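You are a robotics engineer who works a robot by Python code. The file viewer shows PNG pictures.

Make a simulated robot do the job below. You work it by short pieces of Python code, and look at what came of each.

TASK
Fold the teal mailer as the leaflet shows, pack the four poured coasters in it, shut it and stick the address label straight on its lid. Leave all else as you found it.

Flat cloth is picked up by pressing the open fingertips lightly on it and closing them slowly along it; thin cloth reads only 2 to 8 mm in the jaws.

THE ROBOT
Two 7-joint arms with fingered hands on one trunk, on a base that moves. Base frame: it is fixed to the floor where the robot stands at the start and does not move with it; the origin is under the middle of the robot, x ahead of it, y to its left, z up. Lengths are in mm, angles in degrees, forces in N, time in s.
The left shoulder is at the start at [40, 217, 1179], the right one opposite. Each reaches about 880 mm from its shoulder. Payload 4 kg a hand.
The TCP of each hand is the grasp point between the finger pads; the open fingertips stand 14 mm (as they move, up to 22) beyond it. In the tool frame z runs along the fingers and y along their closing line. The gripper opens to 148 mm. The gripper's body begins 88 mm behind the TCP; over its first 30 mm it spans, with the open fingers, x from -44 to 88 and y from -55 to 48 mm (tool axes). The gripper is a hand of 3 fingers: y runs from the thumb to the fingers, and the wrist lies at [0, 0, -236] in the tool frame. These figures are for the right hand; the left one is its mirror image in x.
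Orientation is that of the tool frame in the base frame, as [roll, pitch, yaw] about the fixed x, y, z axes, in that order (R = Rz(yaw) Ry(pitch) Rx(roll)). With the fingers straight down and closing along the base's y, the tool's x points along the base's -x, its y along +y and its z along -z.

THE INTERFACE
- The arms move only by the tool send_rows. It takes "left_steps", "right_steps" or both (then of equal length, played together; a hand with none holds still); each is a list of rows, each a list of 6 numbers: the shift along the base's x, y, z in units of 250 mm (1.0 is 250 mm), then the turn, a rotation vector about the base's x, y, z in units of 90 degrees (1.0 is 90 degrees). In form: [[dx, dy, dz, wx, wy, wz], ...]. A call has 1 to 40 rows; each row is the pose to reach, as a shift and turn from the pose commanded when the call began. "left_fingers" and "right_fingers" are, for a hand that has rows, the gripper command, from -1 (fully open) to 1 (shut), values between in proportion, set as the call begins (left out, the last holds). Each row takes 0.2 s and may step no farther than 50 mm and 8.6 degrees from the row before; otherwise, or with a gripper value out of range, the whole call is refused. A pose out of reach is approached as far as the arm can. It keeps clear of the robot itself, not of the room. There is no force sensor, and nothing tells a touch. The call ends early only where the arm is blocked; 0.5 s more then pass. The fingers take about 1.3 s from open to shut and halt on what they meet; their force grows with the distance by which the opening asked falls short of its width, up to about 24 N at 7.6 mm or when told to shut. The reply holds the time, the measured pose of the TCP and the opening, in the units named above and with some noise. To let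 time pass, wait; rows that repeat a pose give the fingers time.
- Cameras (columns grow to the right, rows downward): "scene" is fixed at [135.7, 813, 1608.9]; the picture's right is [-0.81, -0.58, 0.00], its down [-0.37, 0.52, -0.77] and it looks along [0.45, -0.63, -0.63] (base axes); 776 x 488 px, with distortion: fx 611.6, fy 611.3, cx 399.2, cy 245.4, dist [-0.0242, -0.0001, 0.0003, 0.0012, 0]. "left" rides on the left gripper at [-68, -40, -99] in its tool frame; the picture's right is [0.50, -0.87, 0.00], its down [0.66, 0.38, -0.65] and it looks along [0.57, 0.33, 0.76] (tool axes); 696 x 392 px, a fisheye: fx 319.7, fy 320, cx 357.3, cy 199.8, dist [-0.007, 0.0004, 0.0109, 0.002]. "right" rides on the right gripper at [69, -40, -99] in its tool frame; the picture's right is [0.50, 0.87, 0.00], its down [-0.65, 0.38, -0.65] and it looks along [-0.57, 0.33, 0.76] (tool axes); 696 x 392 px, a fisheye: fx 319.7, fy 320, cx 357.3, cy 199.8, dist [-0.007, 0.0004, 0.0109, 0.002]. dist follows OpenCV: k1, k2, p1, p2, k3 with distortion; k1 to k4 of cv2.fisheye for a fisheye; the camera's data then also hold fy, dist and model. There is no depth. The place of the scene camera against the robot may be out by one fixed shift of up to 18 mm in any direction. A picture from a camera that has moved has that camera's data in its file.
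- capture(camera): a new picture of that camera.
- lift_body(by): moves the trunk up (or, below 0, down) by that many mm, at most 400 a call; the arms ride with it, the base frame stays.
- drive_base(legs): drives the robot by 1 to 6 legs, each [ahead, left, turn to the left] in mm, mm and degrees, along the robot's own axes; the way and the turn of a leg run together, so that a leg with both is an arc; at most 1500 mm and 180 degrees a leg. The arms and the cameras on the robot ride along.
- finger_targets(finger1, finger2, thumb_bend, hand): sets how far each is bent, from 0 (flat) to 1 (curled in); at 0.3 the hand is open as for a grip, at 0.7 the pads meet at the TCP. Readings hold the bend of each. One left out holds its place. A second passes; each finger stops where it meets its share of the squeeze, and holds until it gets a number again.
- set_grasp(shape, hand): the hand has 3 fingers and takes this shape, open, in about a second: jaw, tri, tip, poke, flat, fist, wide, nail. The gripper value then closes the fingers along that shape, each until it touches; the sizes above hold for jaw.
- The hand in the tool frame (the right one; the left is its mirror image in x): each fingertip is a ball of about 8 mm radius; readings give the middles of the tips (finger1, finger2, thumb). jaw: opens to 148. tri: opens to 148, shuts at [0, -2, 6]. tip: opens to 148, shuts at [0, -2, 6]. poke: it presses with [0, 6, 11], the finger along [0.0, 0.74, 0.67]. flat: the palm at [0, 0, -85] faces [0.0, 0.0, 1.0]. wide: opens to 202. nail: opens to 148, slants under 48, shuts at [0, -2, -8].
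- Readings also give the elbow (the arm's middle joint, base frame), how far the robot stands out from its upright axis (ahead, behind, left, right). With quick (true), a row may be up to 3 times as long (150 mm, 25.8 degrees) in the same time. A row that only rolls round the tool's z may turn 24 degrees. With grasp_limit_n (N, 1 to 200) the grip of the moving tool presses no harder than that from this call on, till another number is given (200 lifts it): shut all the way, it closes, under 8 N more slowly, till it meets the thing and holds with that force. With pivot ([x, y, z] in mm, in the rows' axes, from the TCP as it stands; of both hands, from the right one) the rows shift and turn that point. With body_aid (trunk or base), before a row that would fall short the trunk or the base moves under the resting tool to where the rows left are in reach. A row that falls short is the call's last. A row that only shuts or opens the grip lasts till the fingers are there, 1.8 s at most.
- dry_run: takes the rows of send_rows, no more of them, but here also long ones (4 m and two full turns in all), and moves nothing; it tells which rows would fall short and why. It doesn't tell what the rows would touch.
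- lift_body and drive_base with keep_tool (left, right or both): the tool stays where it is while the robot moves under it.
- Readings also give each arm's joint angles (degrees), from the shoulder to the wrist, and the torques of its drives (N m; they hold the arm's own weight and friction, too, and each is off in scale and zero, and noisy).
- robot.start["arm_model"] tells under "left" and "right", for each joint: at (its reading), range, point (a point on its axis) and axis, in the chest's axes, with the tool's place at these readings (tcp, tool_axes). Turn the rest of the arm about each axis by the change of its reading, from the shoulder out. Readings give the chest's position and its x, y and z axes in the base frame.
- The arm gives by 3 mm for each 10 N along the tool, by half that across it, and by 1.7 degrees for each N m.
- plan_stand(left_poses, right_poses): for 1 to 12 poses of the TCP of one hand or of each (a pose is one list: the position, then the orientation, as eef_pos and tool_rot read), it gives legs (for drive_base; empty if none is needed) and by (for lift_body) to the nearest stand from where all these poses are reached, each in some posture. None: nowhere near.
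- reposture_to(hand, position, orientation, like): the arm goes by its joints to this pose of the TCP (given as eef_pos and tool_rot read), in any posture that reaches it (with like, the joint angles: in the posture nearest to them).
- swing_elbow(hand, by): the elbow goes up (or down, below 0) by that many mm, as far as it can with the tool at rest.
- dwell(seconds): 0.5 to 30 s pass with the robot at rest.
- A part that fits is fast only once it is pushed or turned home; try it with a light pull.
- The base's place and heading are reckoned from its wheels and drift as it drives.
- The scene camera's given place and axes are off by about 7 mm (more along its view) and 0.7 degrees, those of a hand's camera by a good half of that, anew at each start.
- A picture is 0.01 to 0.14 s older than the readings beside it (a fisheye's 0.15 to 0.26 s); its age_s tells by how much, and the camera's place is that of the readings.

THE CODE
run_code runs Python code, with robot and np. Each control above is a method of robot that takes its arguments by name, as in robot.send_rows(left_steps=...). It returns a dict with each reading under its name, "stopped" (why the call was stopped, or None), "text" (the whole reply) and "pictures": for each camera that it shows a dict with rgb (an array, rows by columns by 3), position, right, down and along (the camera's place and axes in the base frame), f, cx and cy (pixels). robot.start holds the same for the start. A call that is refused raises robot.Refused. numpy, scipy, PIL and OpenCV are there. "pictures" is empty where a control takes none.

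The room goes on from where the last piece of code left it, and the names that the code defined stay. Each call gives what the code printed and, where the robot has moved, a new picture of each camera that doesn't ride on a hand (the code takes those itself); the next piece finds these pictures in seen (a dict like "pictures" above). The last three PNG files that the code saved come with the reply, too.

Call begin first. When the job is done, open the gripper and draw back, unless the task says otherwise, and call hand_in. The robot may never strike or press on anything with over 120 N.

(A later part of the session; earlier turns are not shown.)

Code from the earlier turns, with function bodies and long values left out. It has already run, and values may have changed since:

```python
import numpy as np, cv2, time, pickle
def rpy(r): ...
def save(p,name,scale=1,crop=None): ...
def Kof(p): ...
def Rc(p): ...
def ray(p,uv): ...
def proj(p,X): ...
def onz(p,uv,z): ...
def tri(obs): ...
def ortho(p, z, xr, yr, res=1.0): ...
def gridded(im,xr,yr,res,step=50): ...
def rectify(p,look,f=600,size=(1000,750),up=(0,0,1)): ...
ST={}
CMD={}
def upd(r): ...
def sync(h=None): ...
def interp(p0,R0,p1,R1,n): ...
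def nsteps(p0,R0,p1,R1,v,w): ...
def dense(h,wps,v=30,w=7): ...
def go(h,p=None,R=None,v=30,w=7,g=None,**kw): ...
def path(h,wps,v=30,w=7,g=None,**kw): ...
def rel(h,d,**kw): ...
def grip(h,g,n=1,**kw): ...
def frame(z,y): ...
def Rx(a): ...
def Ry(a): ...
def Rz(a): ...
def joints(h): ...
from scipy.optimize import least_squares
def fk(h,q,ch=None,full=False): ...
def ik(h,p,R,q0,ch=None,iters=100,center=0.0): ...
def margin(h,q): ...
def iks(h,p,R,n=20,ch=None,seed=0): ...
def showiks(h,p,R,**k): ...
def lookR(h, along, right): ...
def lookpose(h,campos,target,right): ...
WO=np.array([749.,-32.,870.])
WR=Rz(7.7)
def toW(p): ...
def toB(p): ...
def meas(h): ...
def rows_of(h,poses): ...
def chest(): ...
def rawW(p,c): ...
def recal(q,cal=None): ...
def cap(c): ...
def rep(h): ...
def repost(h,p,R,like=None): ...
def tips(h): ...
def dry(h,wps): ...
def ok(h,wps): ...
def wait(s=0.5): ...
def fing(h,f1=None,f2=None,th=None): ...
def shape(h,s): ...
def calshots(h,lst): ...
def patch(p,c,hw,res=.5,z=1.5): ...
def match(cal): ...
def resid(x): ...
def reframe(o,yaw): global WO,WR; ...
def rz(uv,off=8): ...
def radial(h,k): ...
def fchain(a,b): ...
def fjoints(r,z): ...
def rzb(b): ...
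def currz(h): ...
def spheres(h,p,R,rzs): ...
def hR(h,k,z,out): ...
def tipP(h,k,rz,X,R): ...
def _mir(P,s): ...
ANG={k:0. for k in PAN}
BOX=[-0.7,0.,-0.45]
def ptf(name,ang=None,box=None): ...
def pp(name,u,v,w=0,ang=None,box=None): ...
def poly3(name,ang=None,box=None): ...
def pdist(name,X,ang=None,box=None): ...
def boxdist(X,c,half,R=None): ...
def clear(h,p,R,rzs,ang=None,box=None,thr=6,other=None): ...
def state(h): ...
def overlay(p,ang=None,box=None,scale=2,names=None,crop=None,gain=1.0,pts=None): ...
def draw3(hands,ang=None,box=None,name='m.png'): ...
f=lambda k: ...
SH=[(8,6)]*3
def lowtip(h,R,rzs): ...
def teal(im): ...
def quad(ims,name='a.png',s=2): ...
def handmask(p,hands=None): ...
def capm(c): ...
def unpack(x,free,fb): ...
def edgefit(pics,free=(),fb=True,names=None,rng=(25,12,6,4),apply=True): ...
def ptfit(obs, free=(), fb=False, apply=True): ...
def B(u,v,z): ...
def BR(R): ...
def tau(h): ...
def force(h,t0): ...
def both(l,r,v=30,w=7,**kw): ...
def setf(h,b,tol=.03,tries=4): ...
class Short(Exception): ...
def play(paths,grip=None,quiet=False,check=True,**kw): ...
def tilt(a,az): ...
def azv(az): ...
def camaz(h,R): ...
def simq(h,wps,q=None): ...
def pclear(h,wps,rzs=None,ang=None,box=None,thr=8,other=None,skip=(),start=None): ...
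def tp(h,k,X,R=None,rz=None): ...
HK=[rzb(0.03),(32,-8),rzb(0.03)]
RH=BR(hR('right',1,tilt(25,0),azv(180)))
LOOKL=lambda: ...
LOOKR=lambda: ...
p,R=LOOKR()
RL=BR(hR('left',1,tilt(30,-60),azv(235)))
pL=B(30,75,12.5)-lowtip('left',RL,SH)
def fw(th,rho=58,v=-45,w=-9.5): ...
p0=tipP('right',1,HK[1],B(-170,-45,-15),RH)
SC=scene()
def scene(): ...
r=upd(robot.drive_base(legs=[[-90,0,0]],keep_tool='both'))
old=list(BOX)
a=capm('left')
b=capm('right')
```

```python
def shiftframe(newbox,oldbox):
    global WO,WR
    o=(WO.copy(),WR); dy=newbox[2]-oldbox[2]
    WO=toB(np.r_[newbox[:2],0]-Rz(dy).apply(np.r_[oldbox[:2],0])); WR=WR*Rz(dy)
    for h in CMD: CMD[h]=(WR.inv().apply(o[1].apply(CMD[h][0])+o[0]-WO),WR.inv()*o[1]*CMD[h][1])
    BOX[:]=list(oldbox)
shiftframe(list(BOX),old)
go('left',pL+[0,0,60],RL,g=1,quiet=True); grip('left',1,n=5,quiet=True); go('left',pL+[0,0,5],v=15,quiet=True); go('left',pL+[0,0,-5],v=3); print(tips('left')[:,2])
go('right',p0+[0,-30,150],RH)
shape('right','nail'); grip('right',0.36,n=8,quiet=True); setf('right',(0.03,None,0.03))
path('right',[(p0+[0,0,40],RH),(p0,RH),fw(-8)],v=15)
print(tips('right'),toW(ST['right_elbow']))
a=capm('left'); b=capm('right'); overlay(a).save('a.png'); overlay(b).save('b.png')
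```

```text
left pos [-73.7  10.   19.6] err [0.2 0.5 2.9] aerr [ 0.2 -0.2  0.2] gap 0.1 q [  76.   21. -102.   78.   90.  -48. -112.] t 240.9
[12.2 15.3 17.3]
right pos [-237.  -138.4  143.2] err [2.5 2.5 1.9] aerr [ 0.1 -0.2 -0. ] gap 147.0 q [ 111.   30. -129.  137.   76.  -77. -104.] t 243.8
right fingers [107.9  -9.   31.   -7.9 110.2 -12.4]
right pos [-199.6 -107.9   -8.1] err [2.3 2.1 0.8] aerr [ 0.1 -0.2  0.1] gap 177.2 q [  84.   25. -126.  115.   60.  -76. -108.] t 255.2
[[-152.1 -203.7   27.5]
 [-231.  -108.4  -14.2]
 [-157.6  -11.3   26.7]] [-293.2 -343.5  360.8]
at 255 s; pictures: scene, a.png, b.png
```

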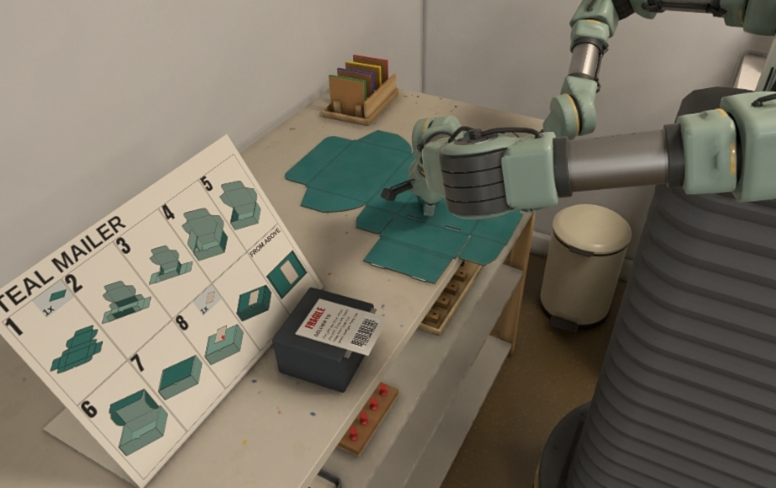

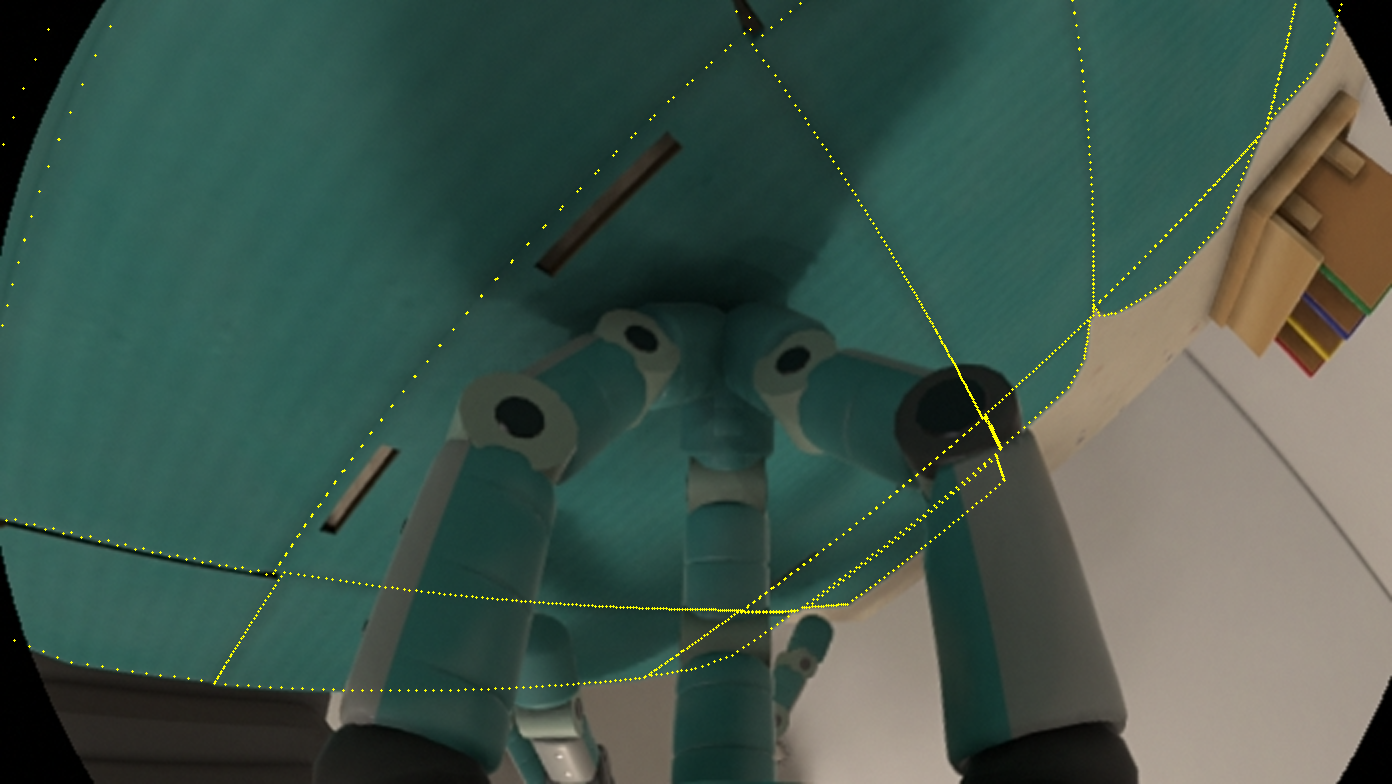

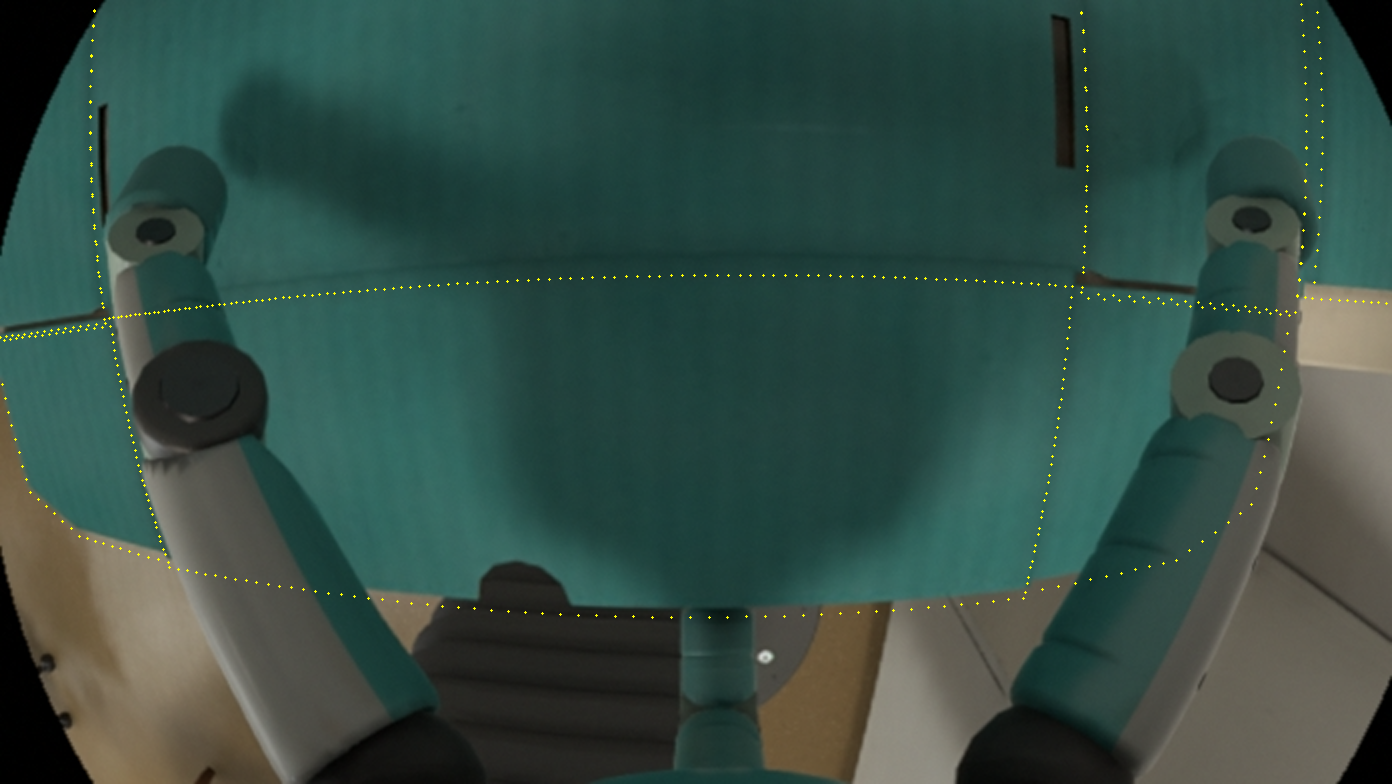

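```python
t0=tau('right')
path('right',[fw(t) for t in range(0,46,5)],v=10); print(force('right',t0),currz('right')[1])
path('right',[fw(t) for t in range(50,91,5)],v=10); print(force('right',t0),currz('right')[1])
b=capm('right'); overlay(b,{'front':90}).save('a.png')
path('right',[fw(t,rho=62) for t in range(85,30,-5)],v=10)
b=capm('right'); overlay(b,{'front':60}).save('b.png')
Sx=scene(); overlay(Sx,{'front':60},scale=3,crop=(270,100,570,310)).save('c.png')
```

```text
right pos [-192.1 -108.    42.9] err [1.4 1.7 0. ] aerr [ 0.1 -0.3  0.1] gap 177.2 q [  91.   26. -124.  119.   67.  -78. -110.] t 257.8
[-2.3 -2.4 -3.9] (36.3496, -6.3)
right pos [-157.1 -107.6   65. ] err [-1.8  1.1 -1.6] aerr [0.2 0.1 0.3] gap 177.2 q [  94.   26. -122.  114.   72.  -73. -119.] t 260.1
[-7.5 -3.9 -2.6] (39.6352, -6.3)
right pos [-199.6 -108.5   37.6] err [2.5 1.5 1.2] aerr [-0.  -0.   0.1] gap 177.1 q [  90.   26. -125.  120.   66.  -79. -108.] t 262.8
at 263 s; pictures: scene, a.png, b.png, c.png
```

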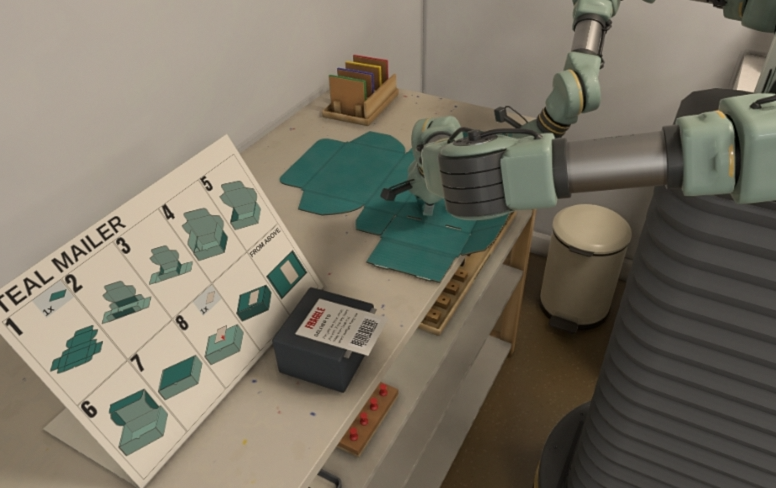

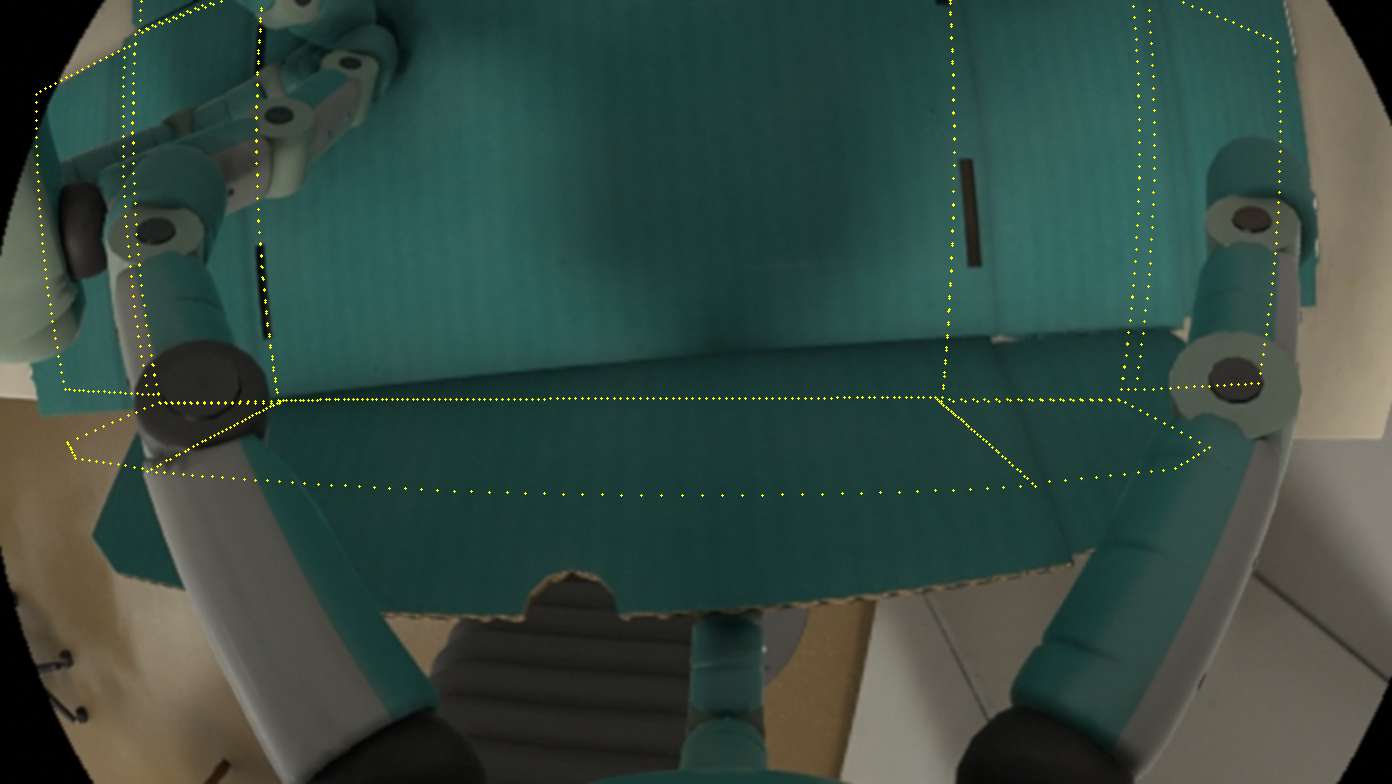

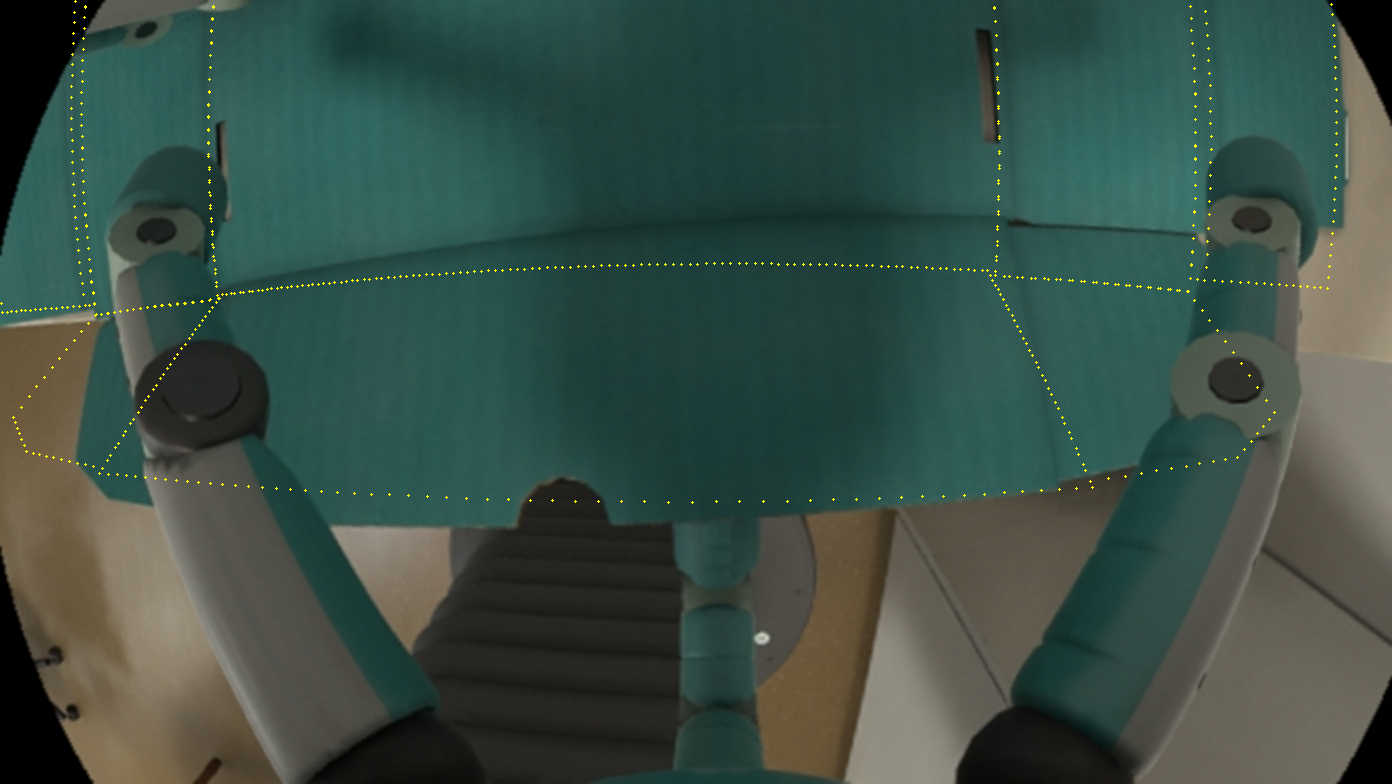

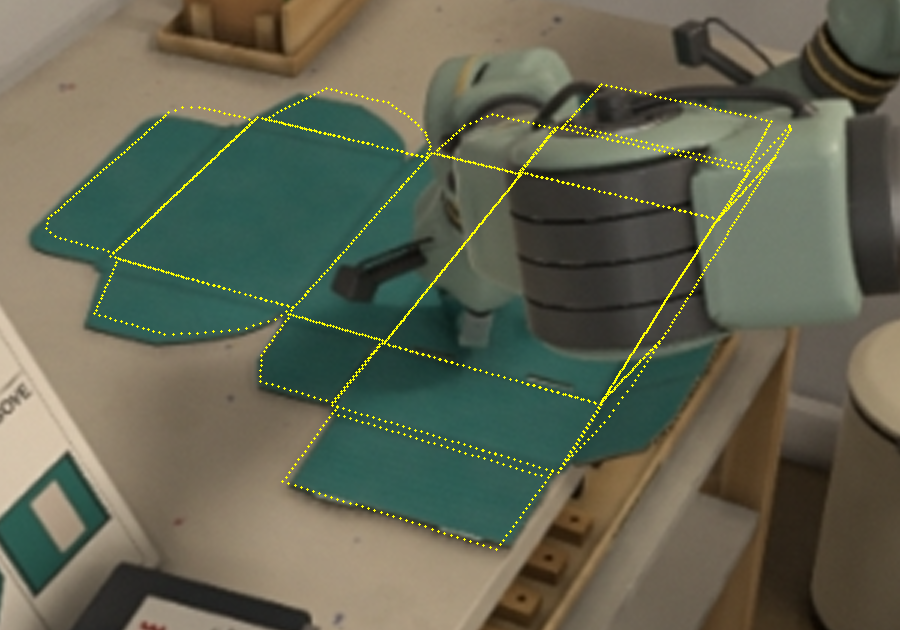

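```python
path('right',[fw(t,rho=66) for t in range(30,-11,-5)]+[(p0,RH),(p0+[0,0,60],RH)],v=12)
go('right',*lookpose('right',B(-80,-300,230),B(-60,-60,0),[-.3,-1,0]))
b=capm('right'); a=capm('left'); Sx=scene()
ANG['front']=20; BOX[2]=5; BOX[0]+=4
edgefit([b],free=['front']); overlay(b).save('a.png'); overlay(Sx,scale=3,crop=(270,100,570,310)).save('c.png')
```

```text
right pos [-237.7 -109.6   51.9] err [1.8 1.3 0.6] aerr [-0.1  0.1  0. ] gap 177.1 q [  92.   26. -125.  129.   67.  -85.  -99.] t 266.7
right pos [-164.3 -270.9  143.4] err [1.8 3.  2.3] aerr [-0.1 -0.   0.1] gap 177.1 q [  91.   72. -114.  124.   49.  -36. -113.] t 269.8
fit box [-95.2 -59.4   4.4] {'front': 25.1} n 170 med 0.32
at 270 s; pictures: scene, a.png, c.png
```

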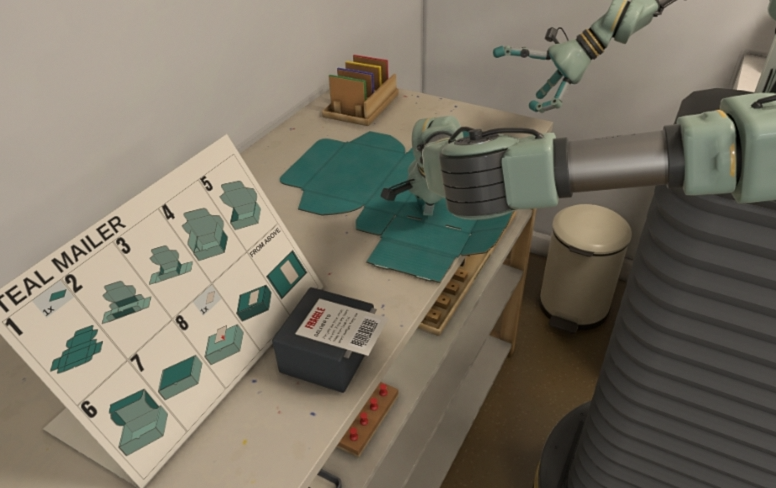

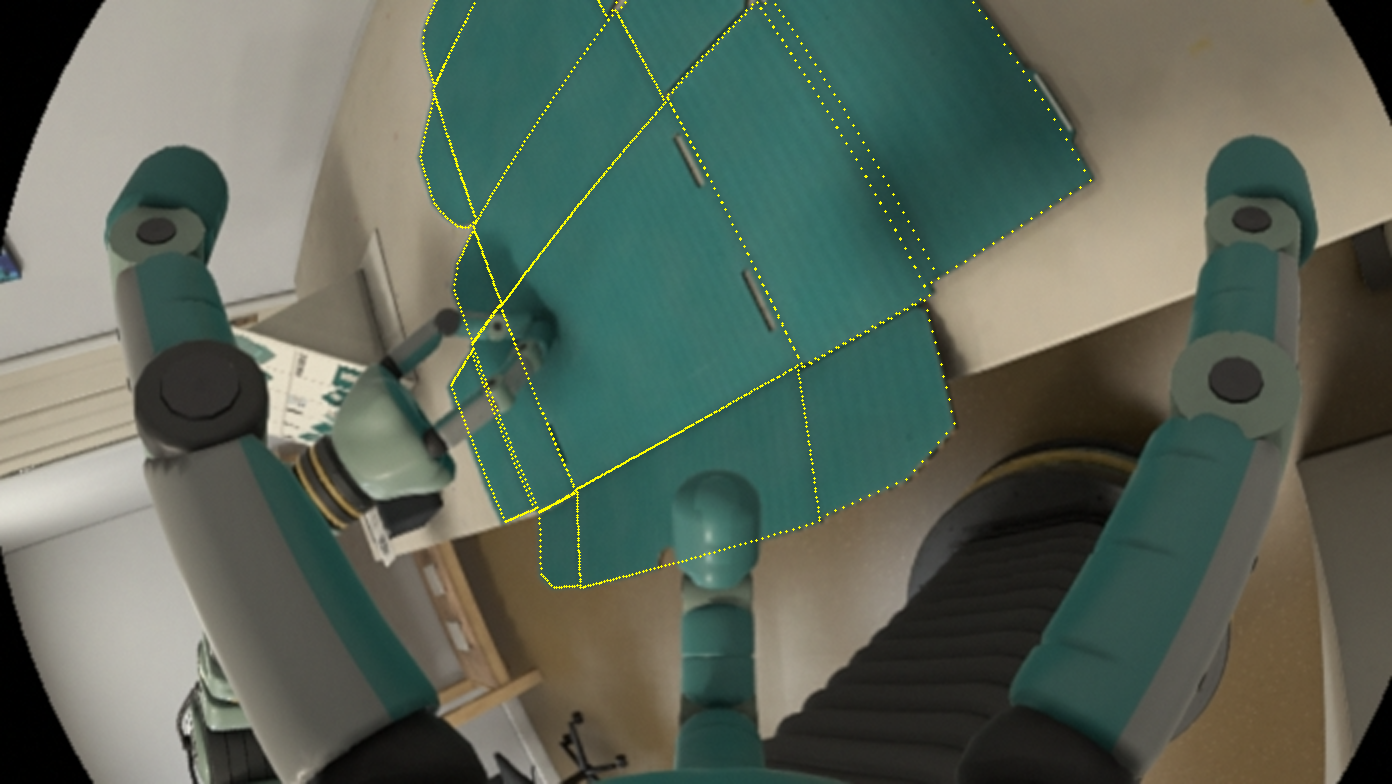

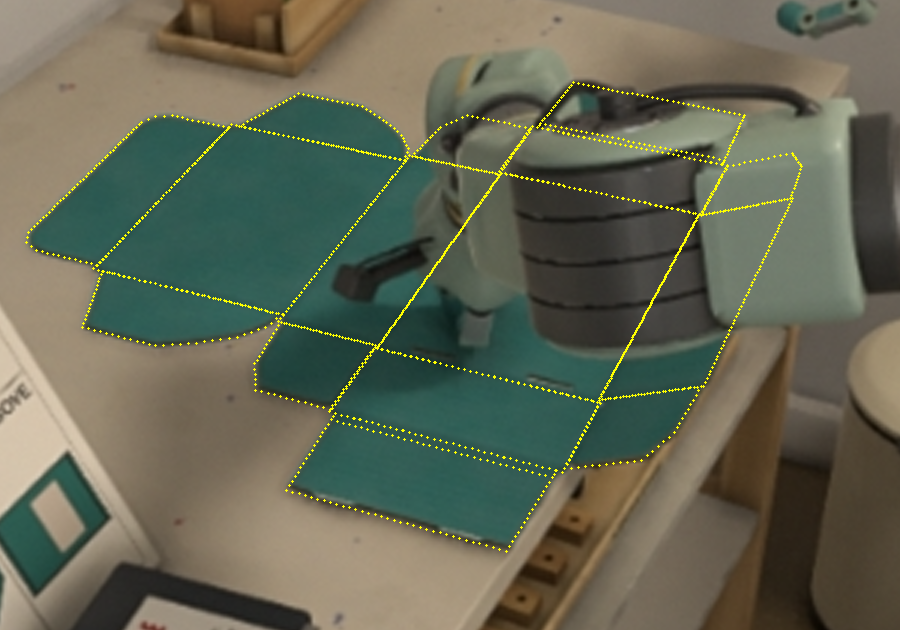

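```python
lib8 = r'''
SH=[(8,6)]*3
def touch(h,R,rzs,name,uv,ang=None,side=-1,gap=0,k=None):
    # hand placed so that it touches the panel's outer (side=-1) or inner (+1) face near uv
    Rp,t=ptf(name,ang); n=Rp[:,2]*side; X=pp(name,uv[0],uv[1],0,ang)
    T=np.array([R.apply(radial(h,j)*rzs[j][0]+[0,0,rzs[j][1]]) for j in range(3)])
    j=int((T@n).argmin()) if k is None else k
    p=X+n*(9.4+gap)-T[j]
    for it in range(30):
        S,r,nm=spheres(h,p,R,rzs); d=(pdist(name,S,ang)-r-1.4); 
        if d.min()>gap-.7: break
        p=p+n*.7
    return p,R
def lowtip(h,R,rzs): 
    T=np.array([R.apply(radial(h,k)*rzs[k][0]+[0,0,rzs[k][1]]) for k in range(3)]); return T[T[:,2].argmin()]
def summ(c):
    o={}
    for k,v in c.items():
        a,b=k.split(':')
        if v<o.get(a,(99,))[0]: o[a]=(v,b)
    return o
def tp(h,k,X,R=None,rz=None):
    R=CMD[h][1] if R is None else R
    return (tipP(h,k,currz(h)[k] if rz is None else rz,X,R),R)
def pclear(h,wps,rzs=None,ang=None,box=None,thr=8,other=None,skip=(),start=None):
    rzs=currz(h) if rzs is None else rzs; out={}
    old=CMD[h]
    if start is not None: CMD[h]=start
    ds=dense(h,wps,12,5); CMD[h]=old
    for p,R in ds:
        for k,v in clear(h,p,R,rzs,ang,box,thr,other).items():
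            if k.split(':')[0] in skip: continue
            out[k]=min(v,out.get(k,99))
    return summ(out)
def views(cs=('left','right'),sc=True,crop=(270,70,570,310),ov=True,gain=1.25):
    out={}
    for c,n in zip(cs,'ab'):
        out[c]=capm(c); overlay(out[c],names=None if ov else [],gain=gain).save(n+'.png')
    if sc: out['scene']=scene(); overlay(out['scene'],scale=3,crop=crop,names=None if ov else [],gain=gain).save('c.png')
    return out
'''
open('lib8.py','w').write(lib8); exec(lib8)
RL=BR(hR('left',0,tilt(30,-85),azv(120)))
pL=B(15,25,12.3)-lowtip('left',RL,SH); print(camaz('left',RL),summ(clear('left',pL,RL,SH,{'front':135},thr=15)),dry('left',[(pL+[0,0,30],RL),(pL,RL)]))
def RP(th): return BR(hR('right',1,tilt(np.interp(th,[20,70,135],[80,65,45]),25),[0,0,-1]))
W=[]
for th in [20,40,60,80,100,120,135]:
    p,R=touch('right',RP(th),SH,'front',(-76.3-58,-25),{'front':th}); W.append((p,R))
    print(th,p,summ(clear('right',p,R,SH,{'front':th},thr=12,other=('left',pL,RL,SH))))
print(dry('right',[(W[0][0]+[-50,-20,30],W[0][1])]+W)); print(simq('right',[(W[0][0]+[-50,-20,30],W[0][1])]+W))
```

```text
63 {'floor': (1.0, 'f0_tip'), 'front': (10.3, 'f0_0'), 'table': (4.3, 'f0_tip')} every row is in reach
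20 [-239.2  -92.     1.9] {'front': (-0.1, 'f0_1')}
40 [-232.2  -91.6   26.4] {'front': (-0.0, 'f0_1')}
60 [-217.8  -90.5   45.3] {'front': (0.1, 'f0_2')}
80 [-198.3  -89.1   57.1] {'front': (0.4, 'f0_tip')}
100 [-178.2  -87.6   61.1] {'front': (0.4, 'f0_tip')}
120 [-158.2  -86.    58.1] {'front': (0.4, 'f0_tip')}
135 [-144.7  -84.9   51.4] {'front': (0.4, 'f0_tip')}
every row is in reach
end [  81.   36. -119.  116.   30.  -57. -137.    0.] min [ -43.  -79. -137.] max [134.  30. -42. -95.   0.]
at 270 s; pictures: scene
```

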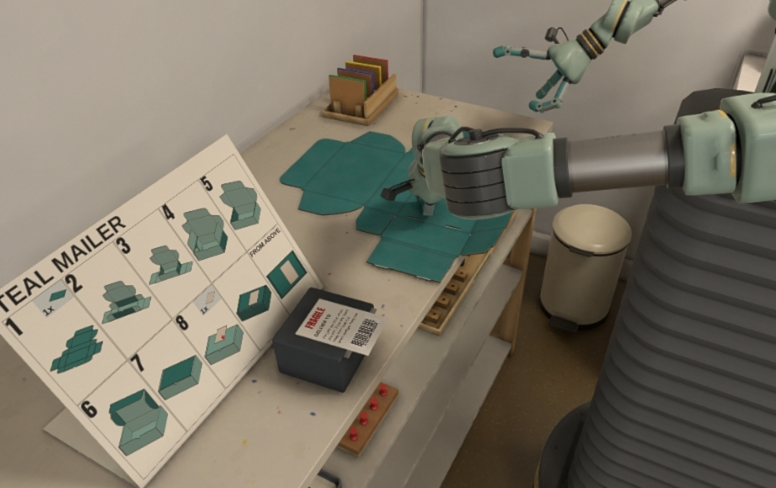

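```python
path('left',[(CMD['left'][0]+[0,0,25],None),(pL+[0,0,15],RL),(pL+[0,0,3],RL)],v=15,quiet=True); tl=tau('left')
go('left',pL+[0,0,-11],v=3); print(force('left',tl),np.array(currz('left')).ravel())
shape('right','jaw'); wait(1); grip('right',1,n=8,quiet=True); print(currz('right'))
def fw(th,rho=58,v=-25): return touch('right',RP(th),SH,'front',(-76.3-rho,v),{'front':th})
A0=(fw(15)[0]+[-45,-20,10],RP(15))
print(pclear('right',[(A0[0]+[0,-40,90],A0[1]),A0,fw(15)],SH,thr=10))
path('right',[(A0[0]+[0,-40,90],A0[1]),A0,fw(15)],v=20); t0=tau('right')
for a,b in [(20,60),(65,90),(95,120)]:
    path('right',[fw(t) for t in range(a,b+1,5)],v=10); print(force('right',t0),np.array(currz('right')).ravel())
ANG['front']=120
V=views()
```

```text
left pos [-77.7 -36.8  19.4] err [ 0.2 -1.1  9.4] aerr [-0.2 -0.2 -0.2] gap 0.1 q [  74.   13.  -97.   62.  114.  -56. -115.] t 272.9
[-2.2  2.  16.9] [4.5 5.6 5.7 7.4 6.6 5.4]
[(6.8032, 6.3), (7.0594, 5.2), (4.5, 6.3)]
{}
right pos [-238.7  -89.3   -4.1] err [0.8 2.7 0.7] aerr [ 0.   0.2 -0. ] gap 0.3 q [  43.   42. -113.  111.  -43.  -73. -103.] t 286.3
right pos [-218.   -88.1   45.6] err [-0.3  2.4  0.3] aerr [ 0.3 -0.   0. ] gap 0.3 q [  56.   45. -112.  126.  -15.  -70. -121.] t 288.6
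[-3.2 -0.7 -5.6] [6.  6.3 6.9 6.  4.5 6.3]
right pos [-187.6  -84.6   61.8] err [0.9 3.7 1.8] aerr [0.  0.1 0. ] gap 0.3 q [  68.   43. -113.  126.    6.  -68. -127.] t 290.4
[-10.2  -5.4  -1.3] [6.1 5.3 6.9 6.  4.5 6.3]
right pos [-158.5  -82.9   62. ] err [-0.3  3.1  3.9] aerr [ 0.3  0.  -0.1] gap 0.3 q [  78.   40. -116.  121.   23.  -62. -133.] t 292.0
[-13.   -5.5  -0.7] [6.1 5.3 6.2 6.1 4.5 6.3]
at 292 s; pictures: scene, a.png, b.png, c.png
```

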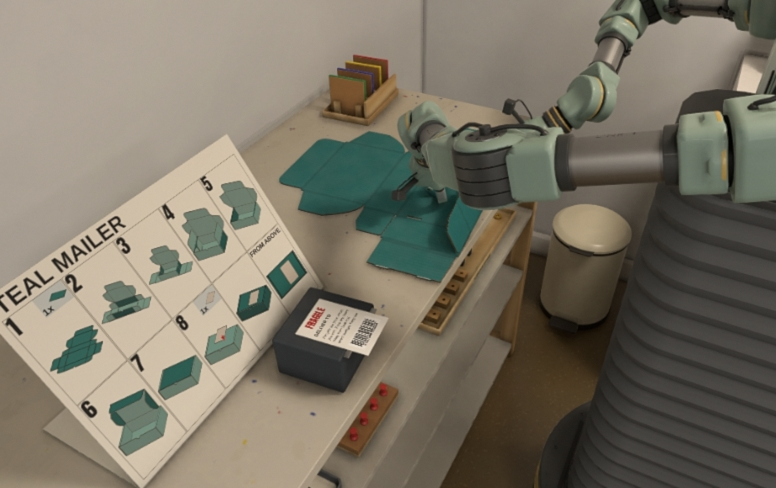

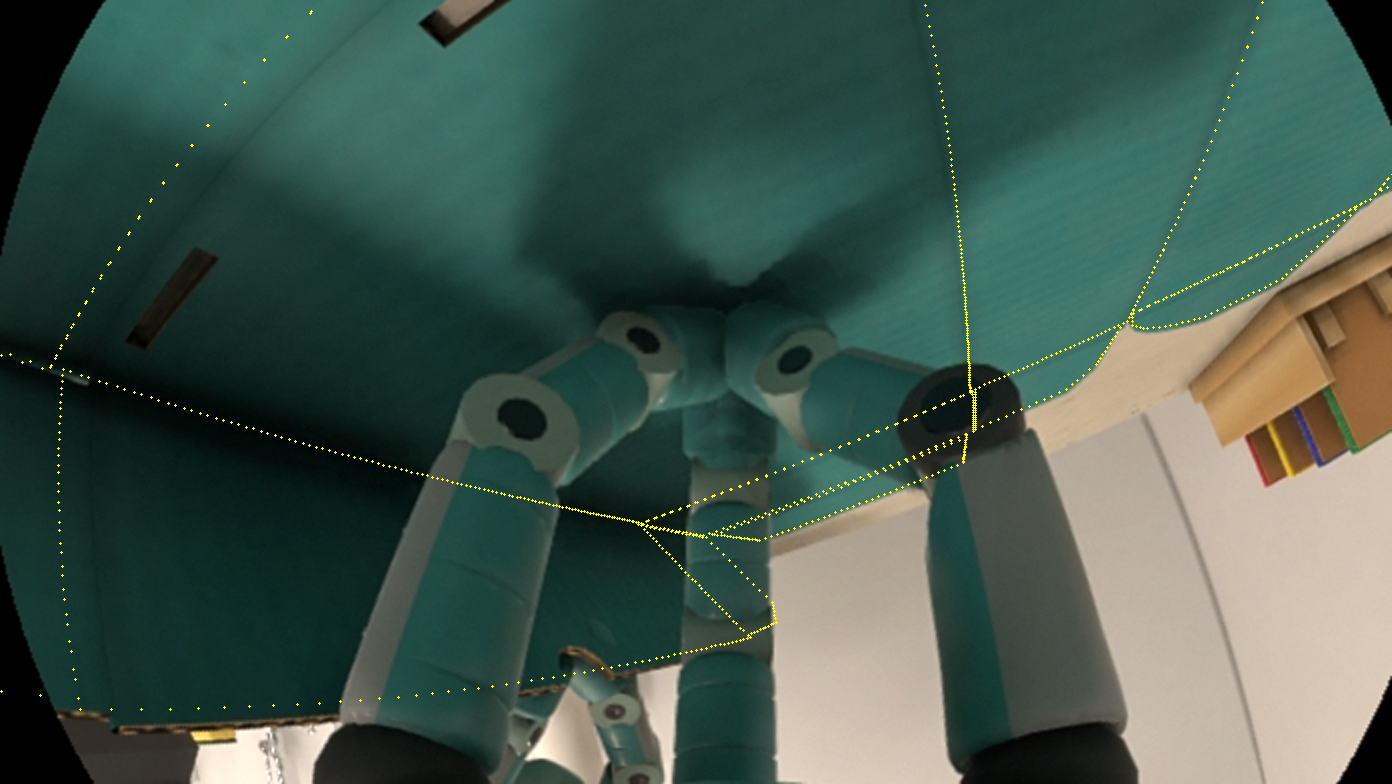

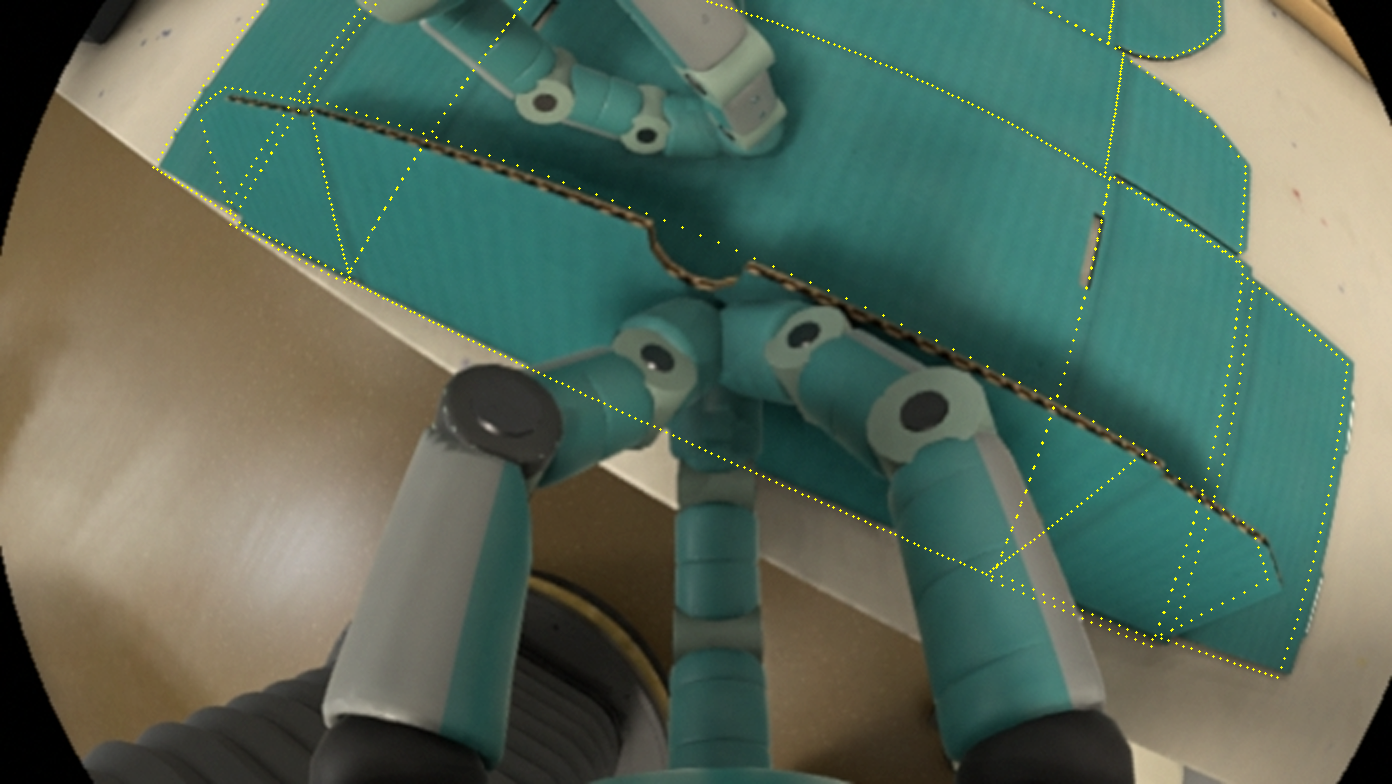

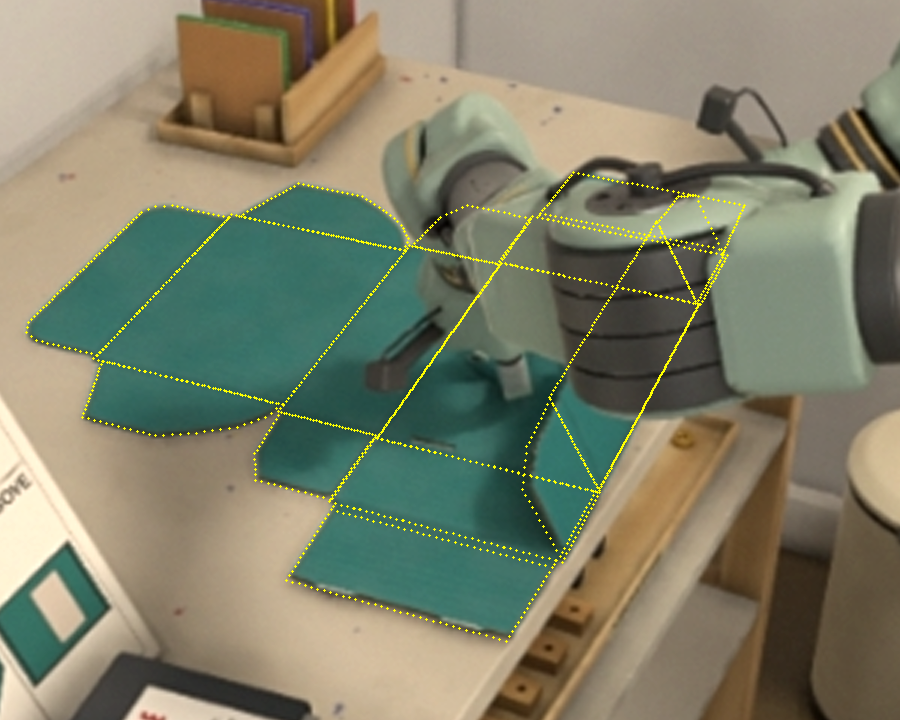

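```python
path('right',[fw(t) for t in range(115,54,-5)],v=12)
ANG['front']=80
V=views(cs=('right',))
```

```text
right pos [-220.3  -89.5   42.7] err [1.7 1.3 1.5] aerr [ 0.1 -0.1  0.1] gap 0.3 q [  54.   45. -112.  125.  -18.  -71. -119.] t 295.2
at 295 s; pictures: scene, a.png, c.png
```

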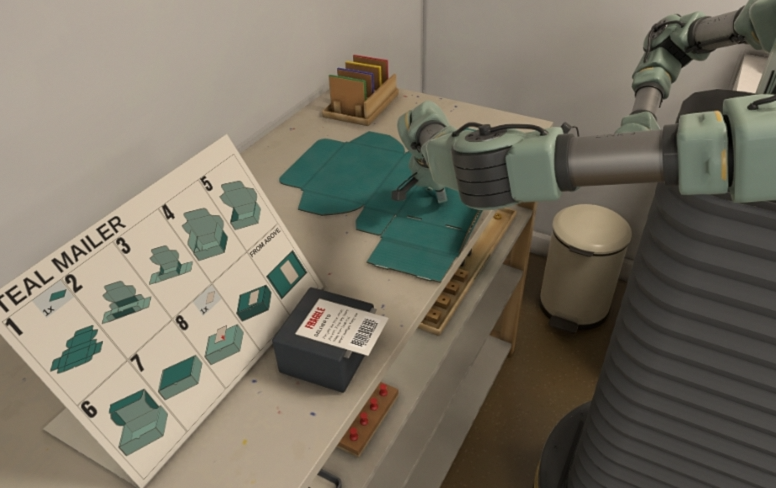

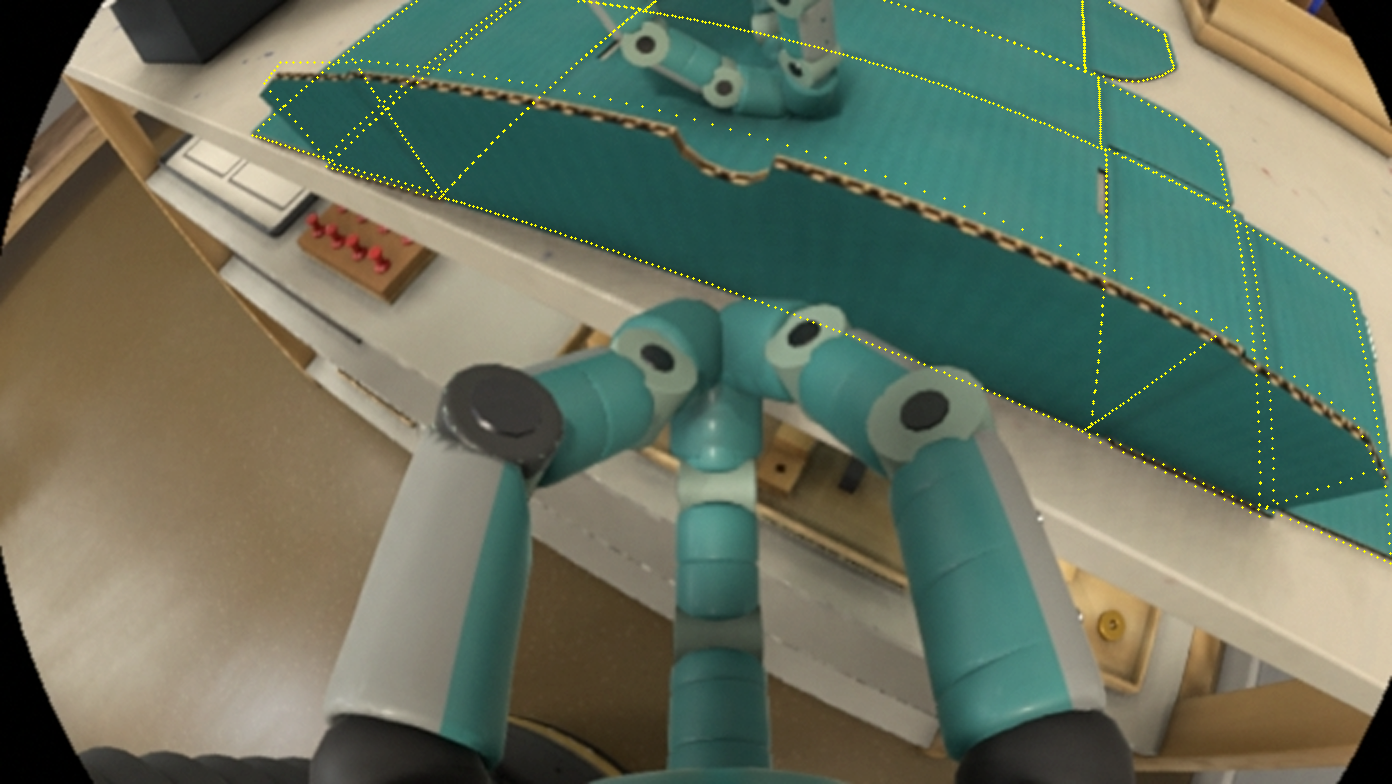

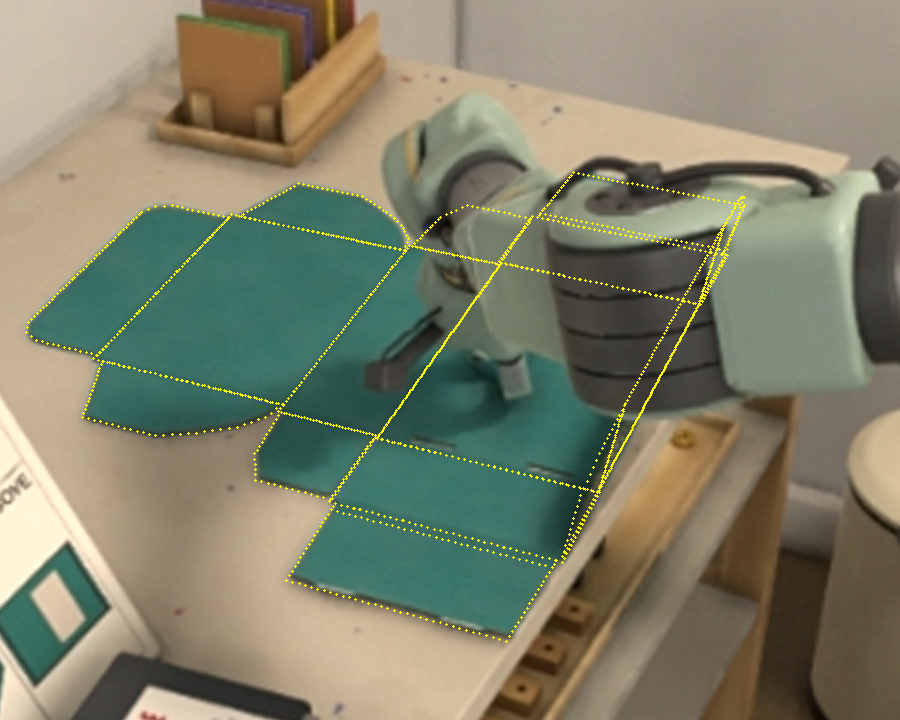

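```python
def angfit(name,obs,edge):
    # obs: (picture,[pixels at scale 2]) lying on the edge (two flat points) of the panel
    def f(a):
        out=[]
        A=pp(name,*edge[0],ang={name:a[0]}); Bq=pp(name,*edge[1],ang={name:a[0]})
        for p,pxs,s in obs:
            for d in ray(p,(np.array(pxs,float)+.5)/s-.5):
                n=np.cross(d,Bq-A); n/=np.linalg.norm(n); out.append((A-p['position'])@n)
        return np.array(out)
    s=least_squares(f,[ANG[name]]); ANG[name]=float(s.x[0]); print(name,round(ANG[name],1),'res',s.fun)
FE=((-148.5,-115),(-148.5,115))
angfit('front',[(V['right'],[(420,83),(670,131),(780,162),(1100,279)],2)],FE)
path('right',[fw(t,rho=56) for t in range(60,133,4)],v=10)
b=capm('right'); overlay(b,{'front':130}).save('b.png')
path('right',[fw(t) for t in range(128,60,-5)],v=12)
ANG['front']=88
V=views(cs=('right',))
```

```text
front 76.3 res [ 0.7  0.1  0.1 -0.9]
right pos [-150.5  -83.4   53.4] err [-2.   1.8  1.9] aerr [ 0.4  0.  -0. ] gap 0.3 q [  80.   38. -117.  118.   29.  -59. -136.] t 299.5
right pos [-212.5  -87.7   49.5] err [2.3 2.6 1.8] aerr [-0.1  0.1 -0.2] gap 0.3 q [  57.   45. -112.  126.  -12.  -71. -122.] t 302.8
at 303 s; pictures: scene, b.png, a.png, c.png
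```

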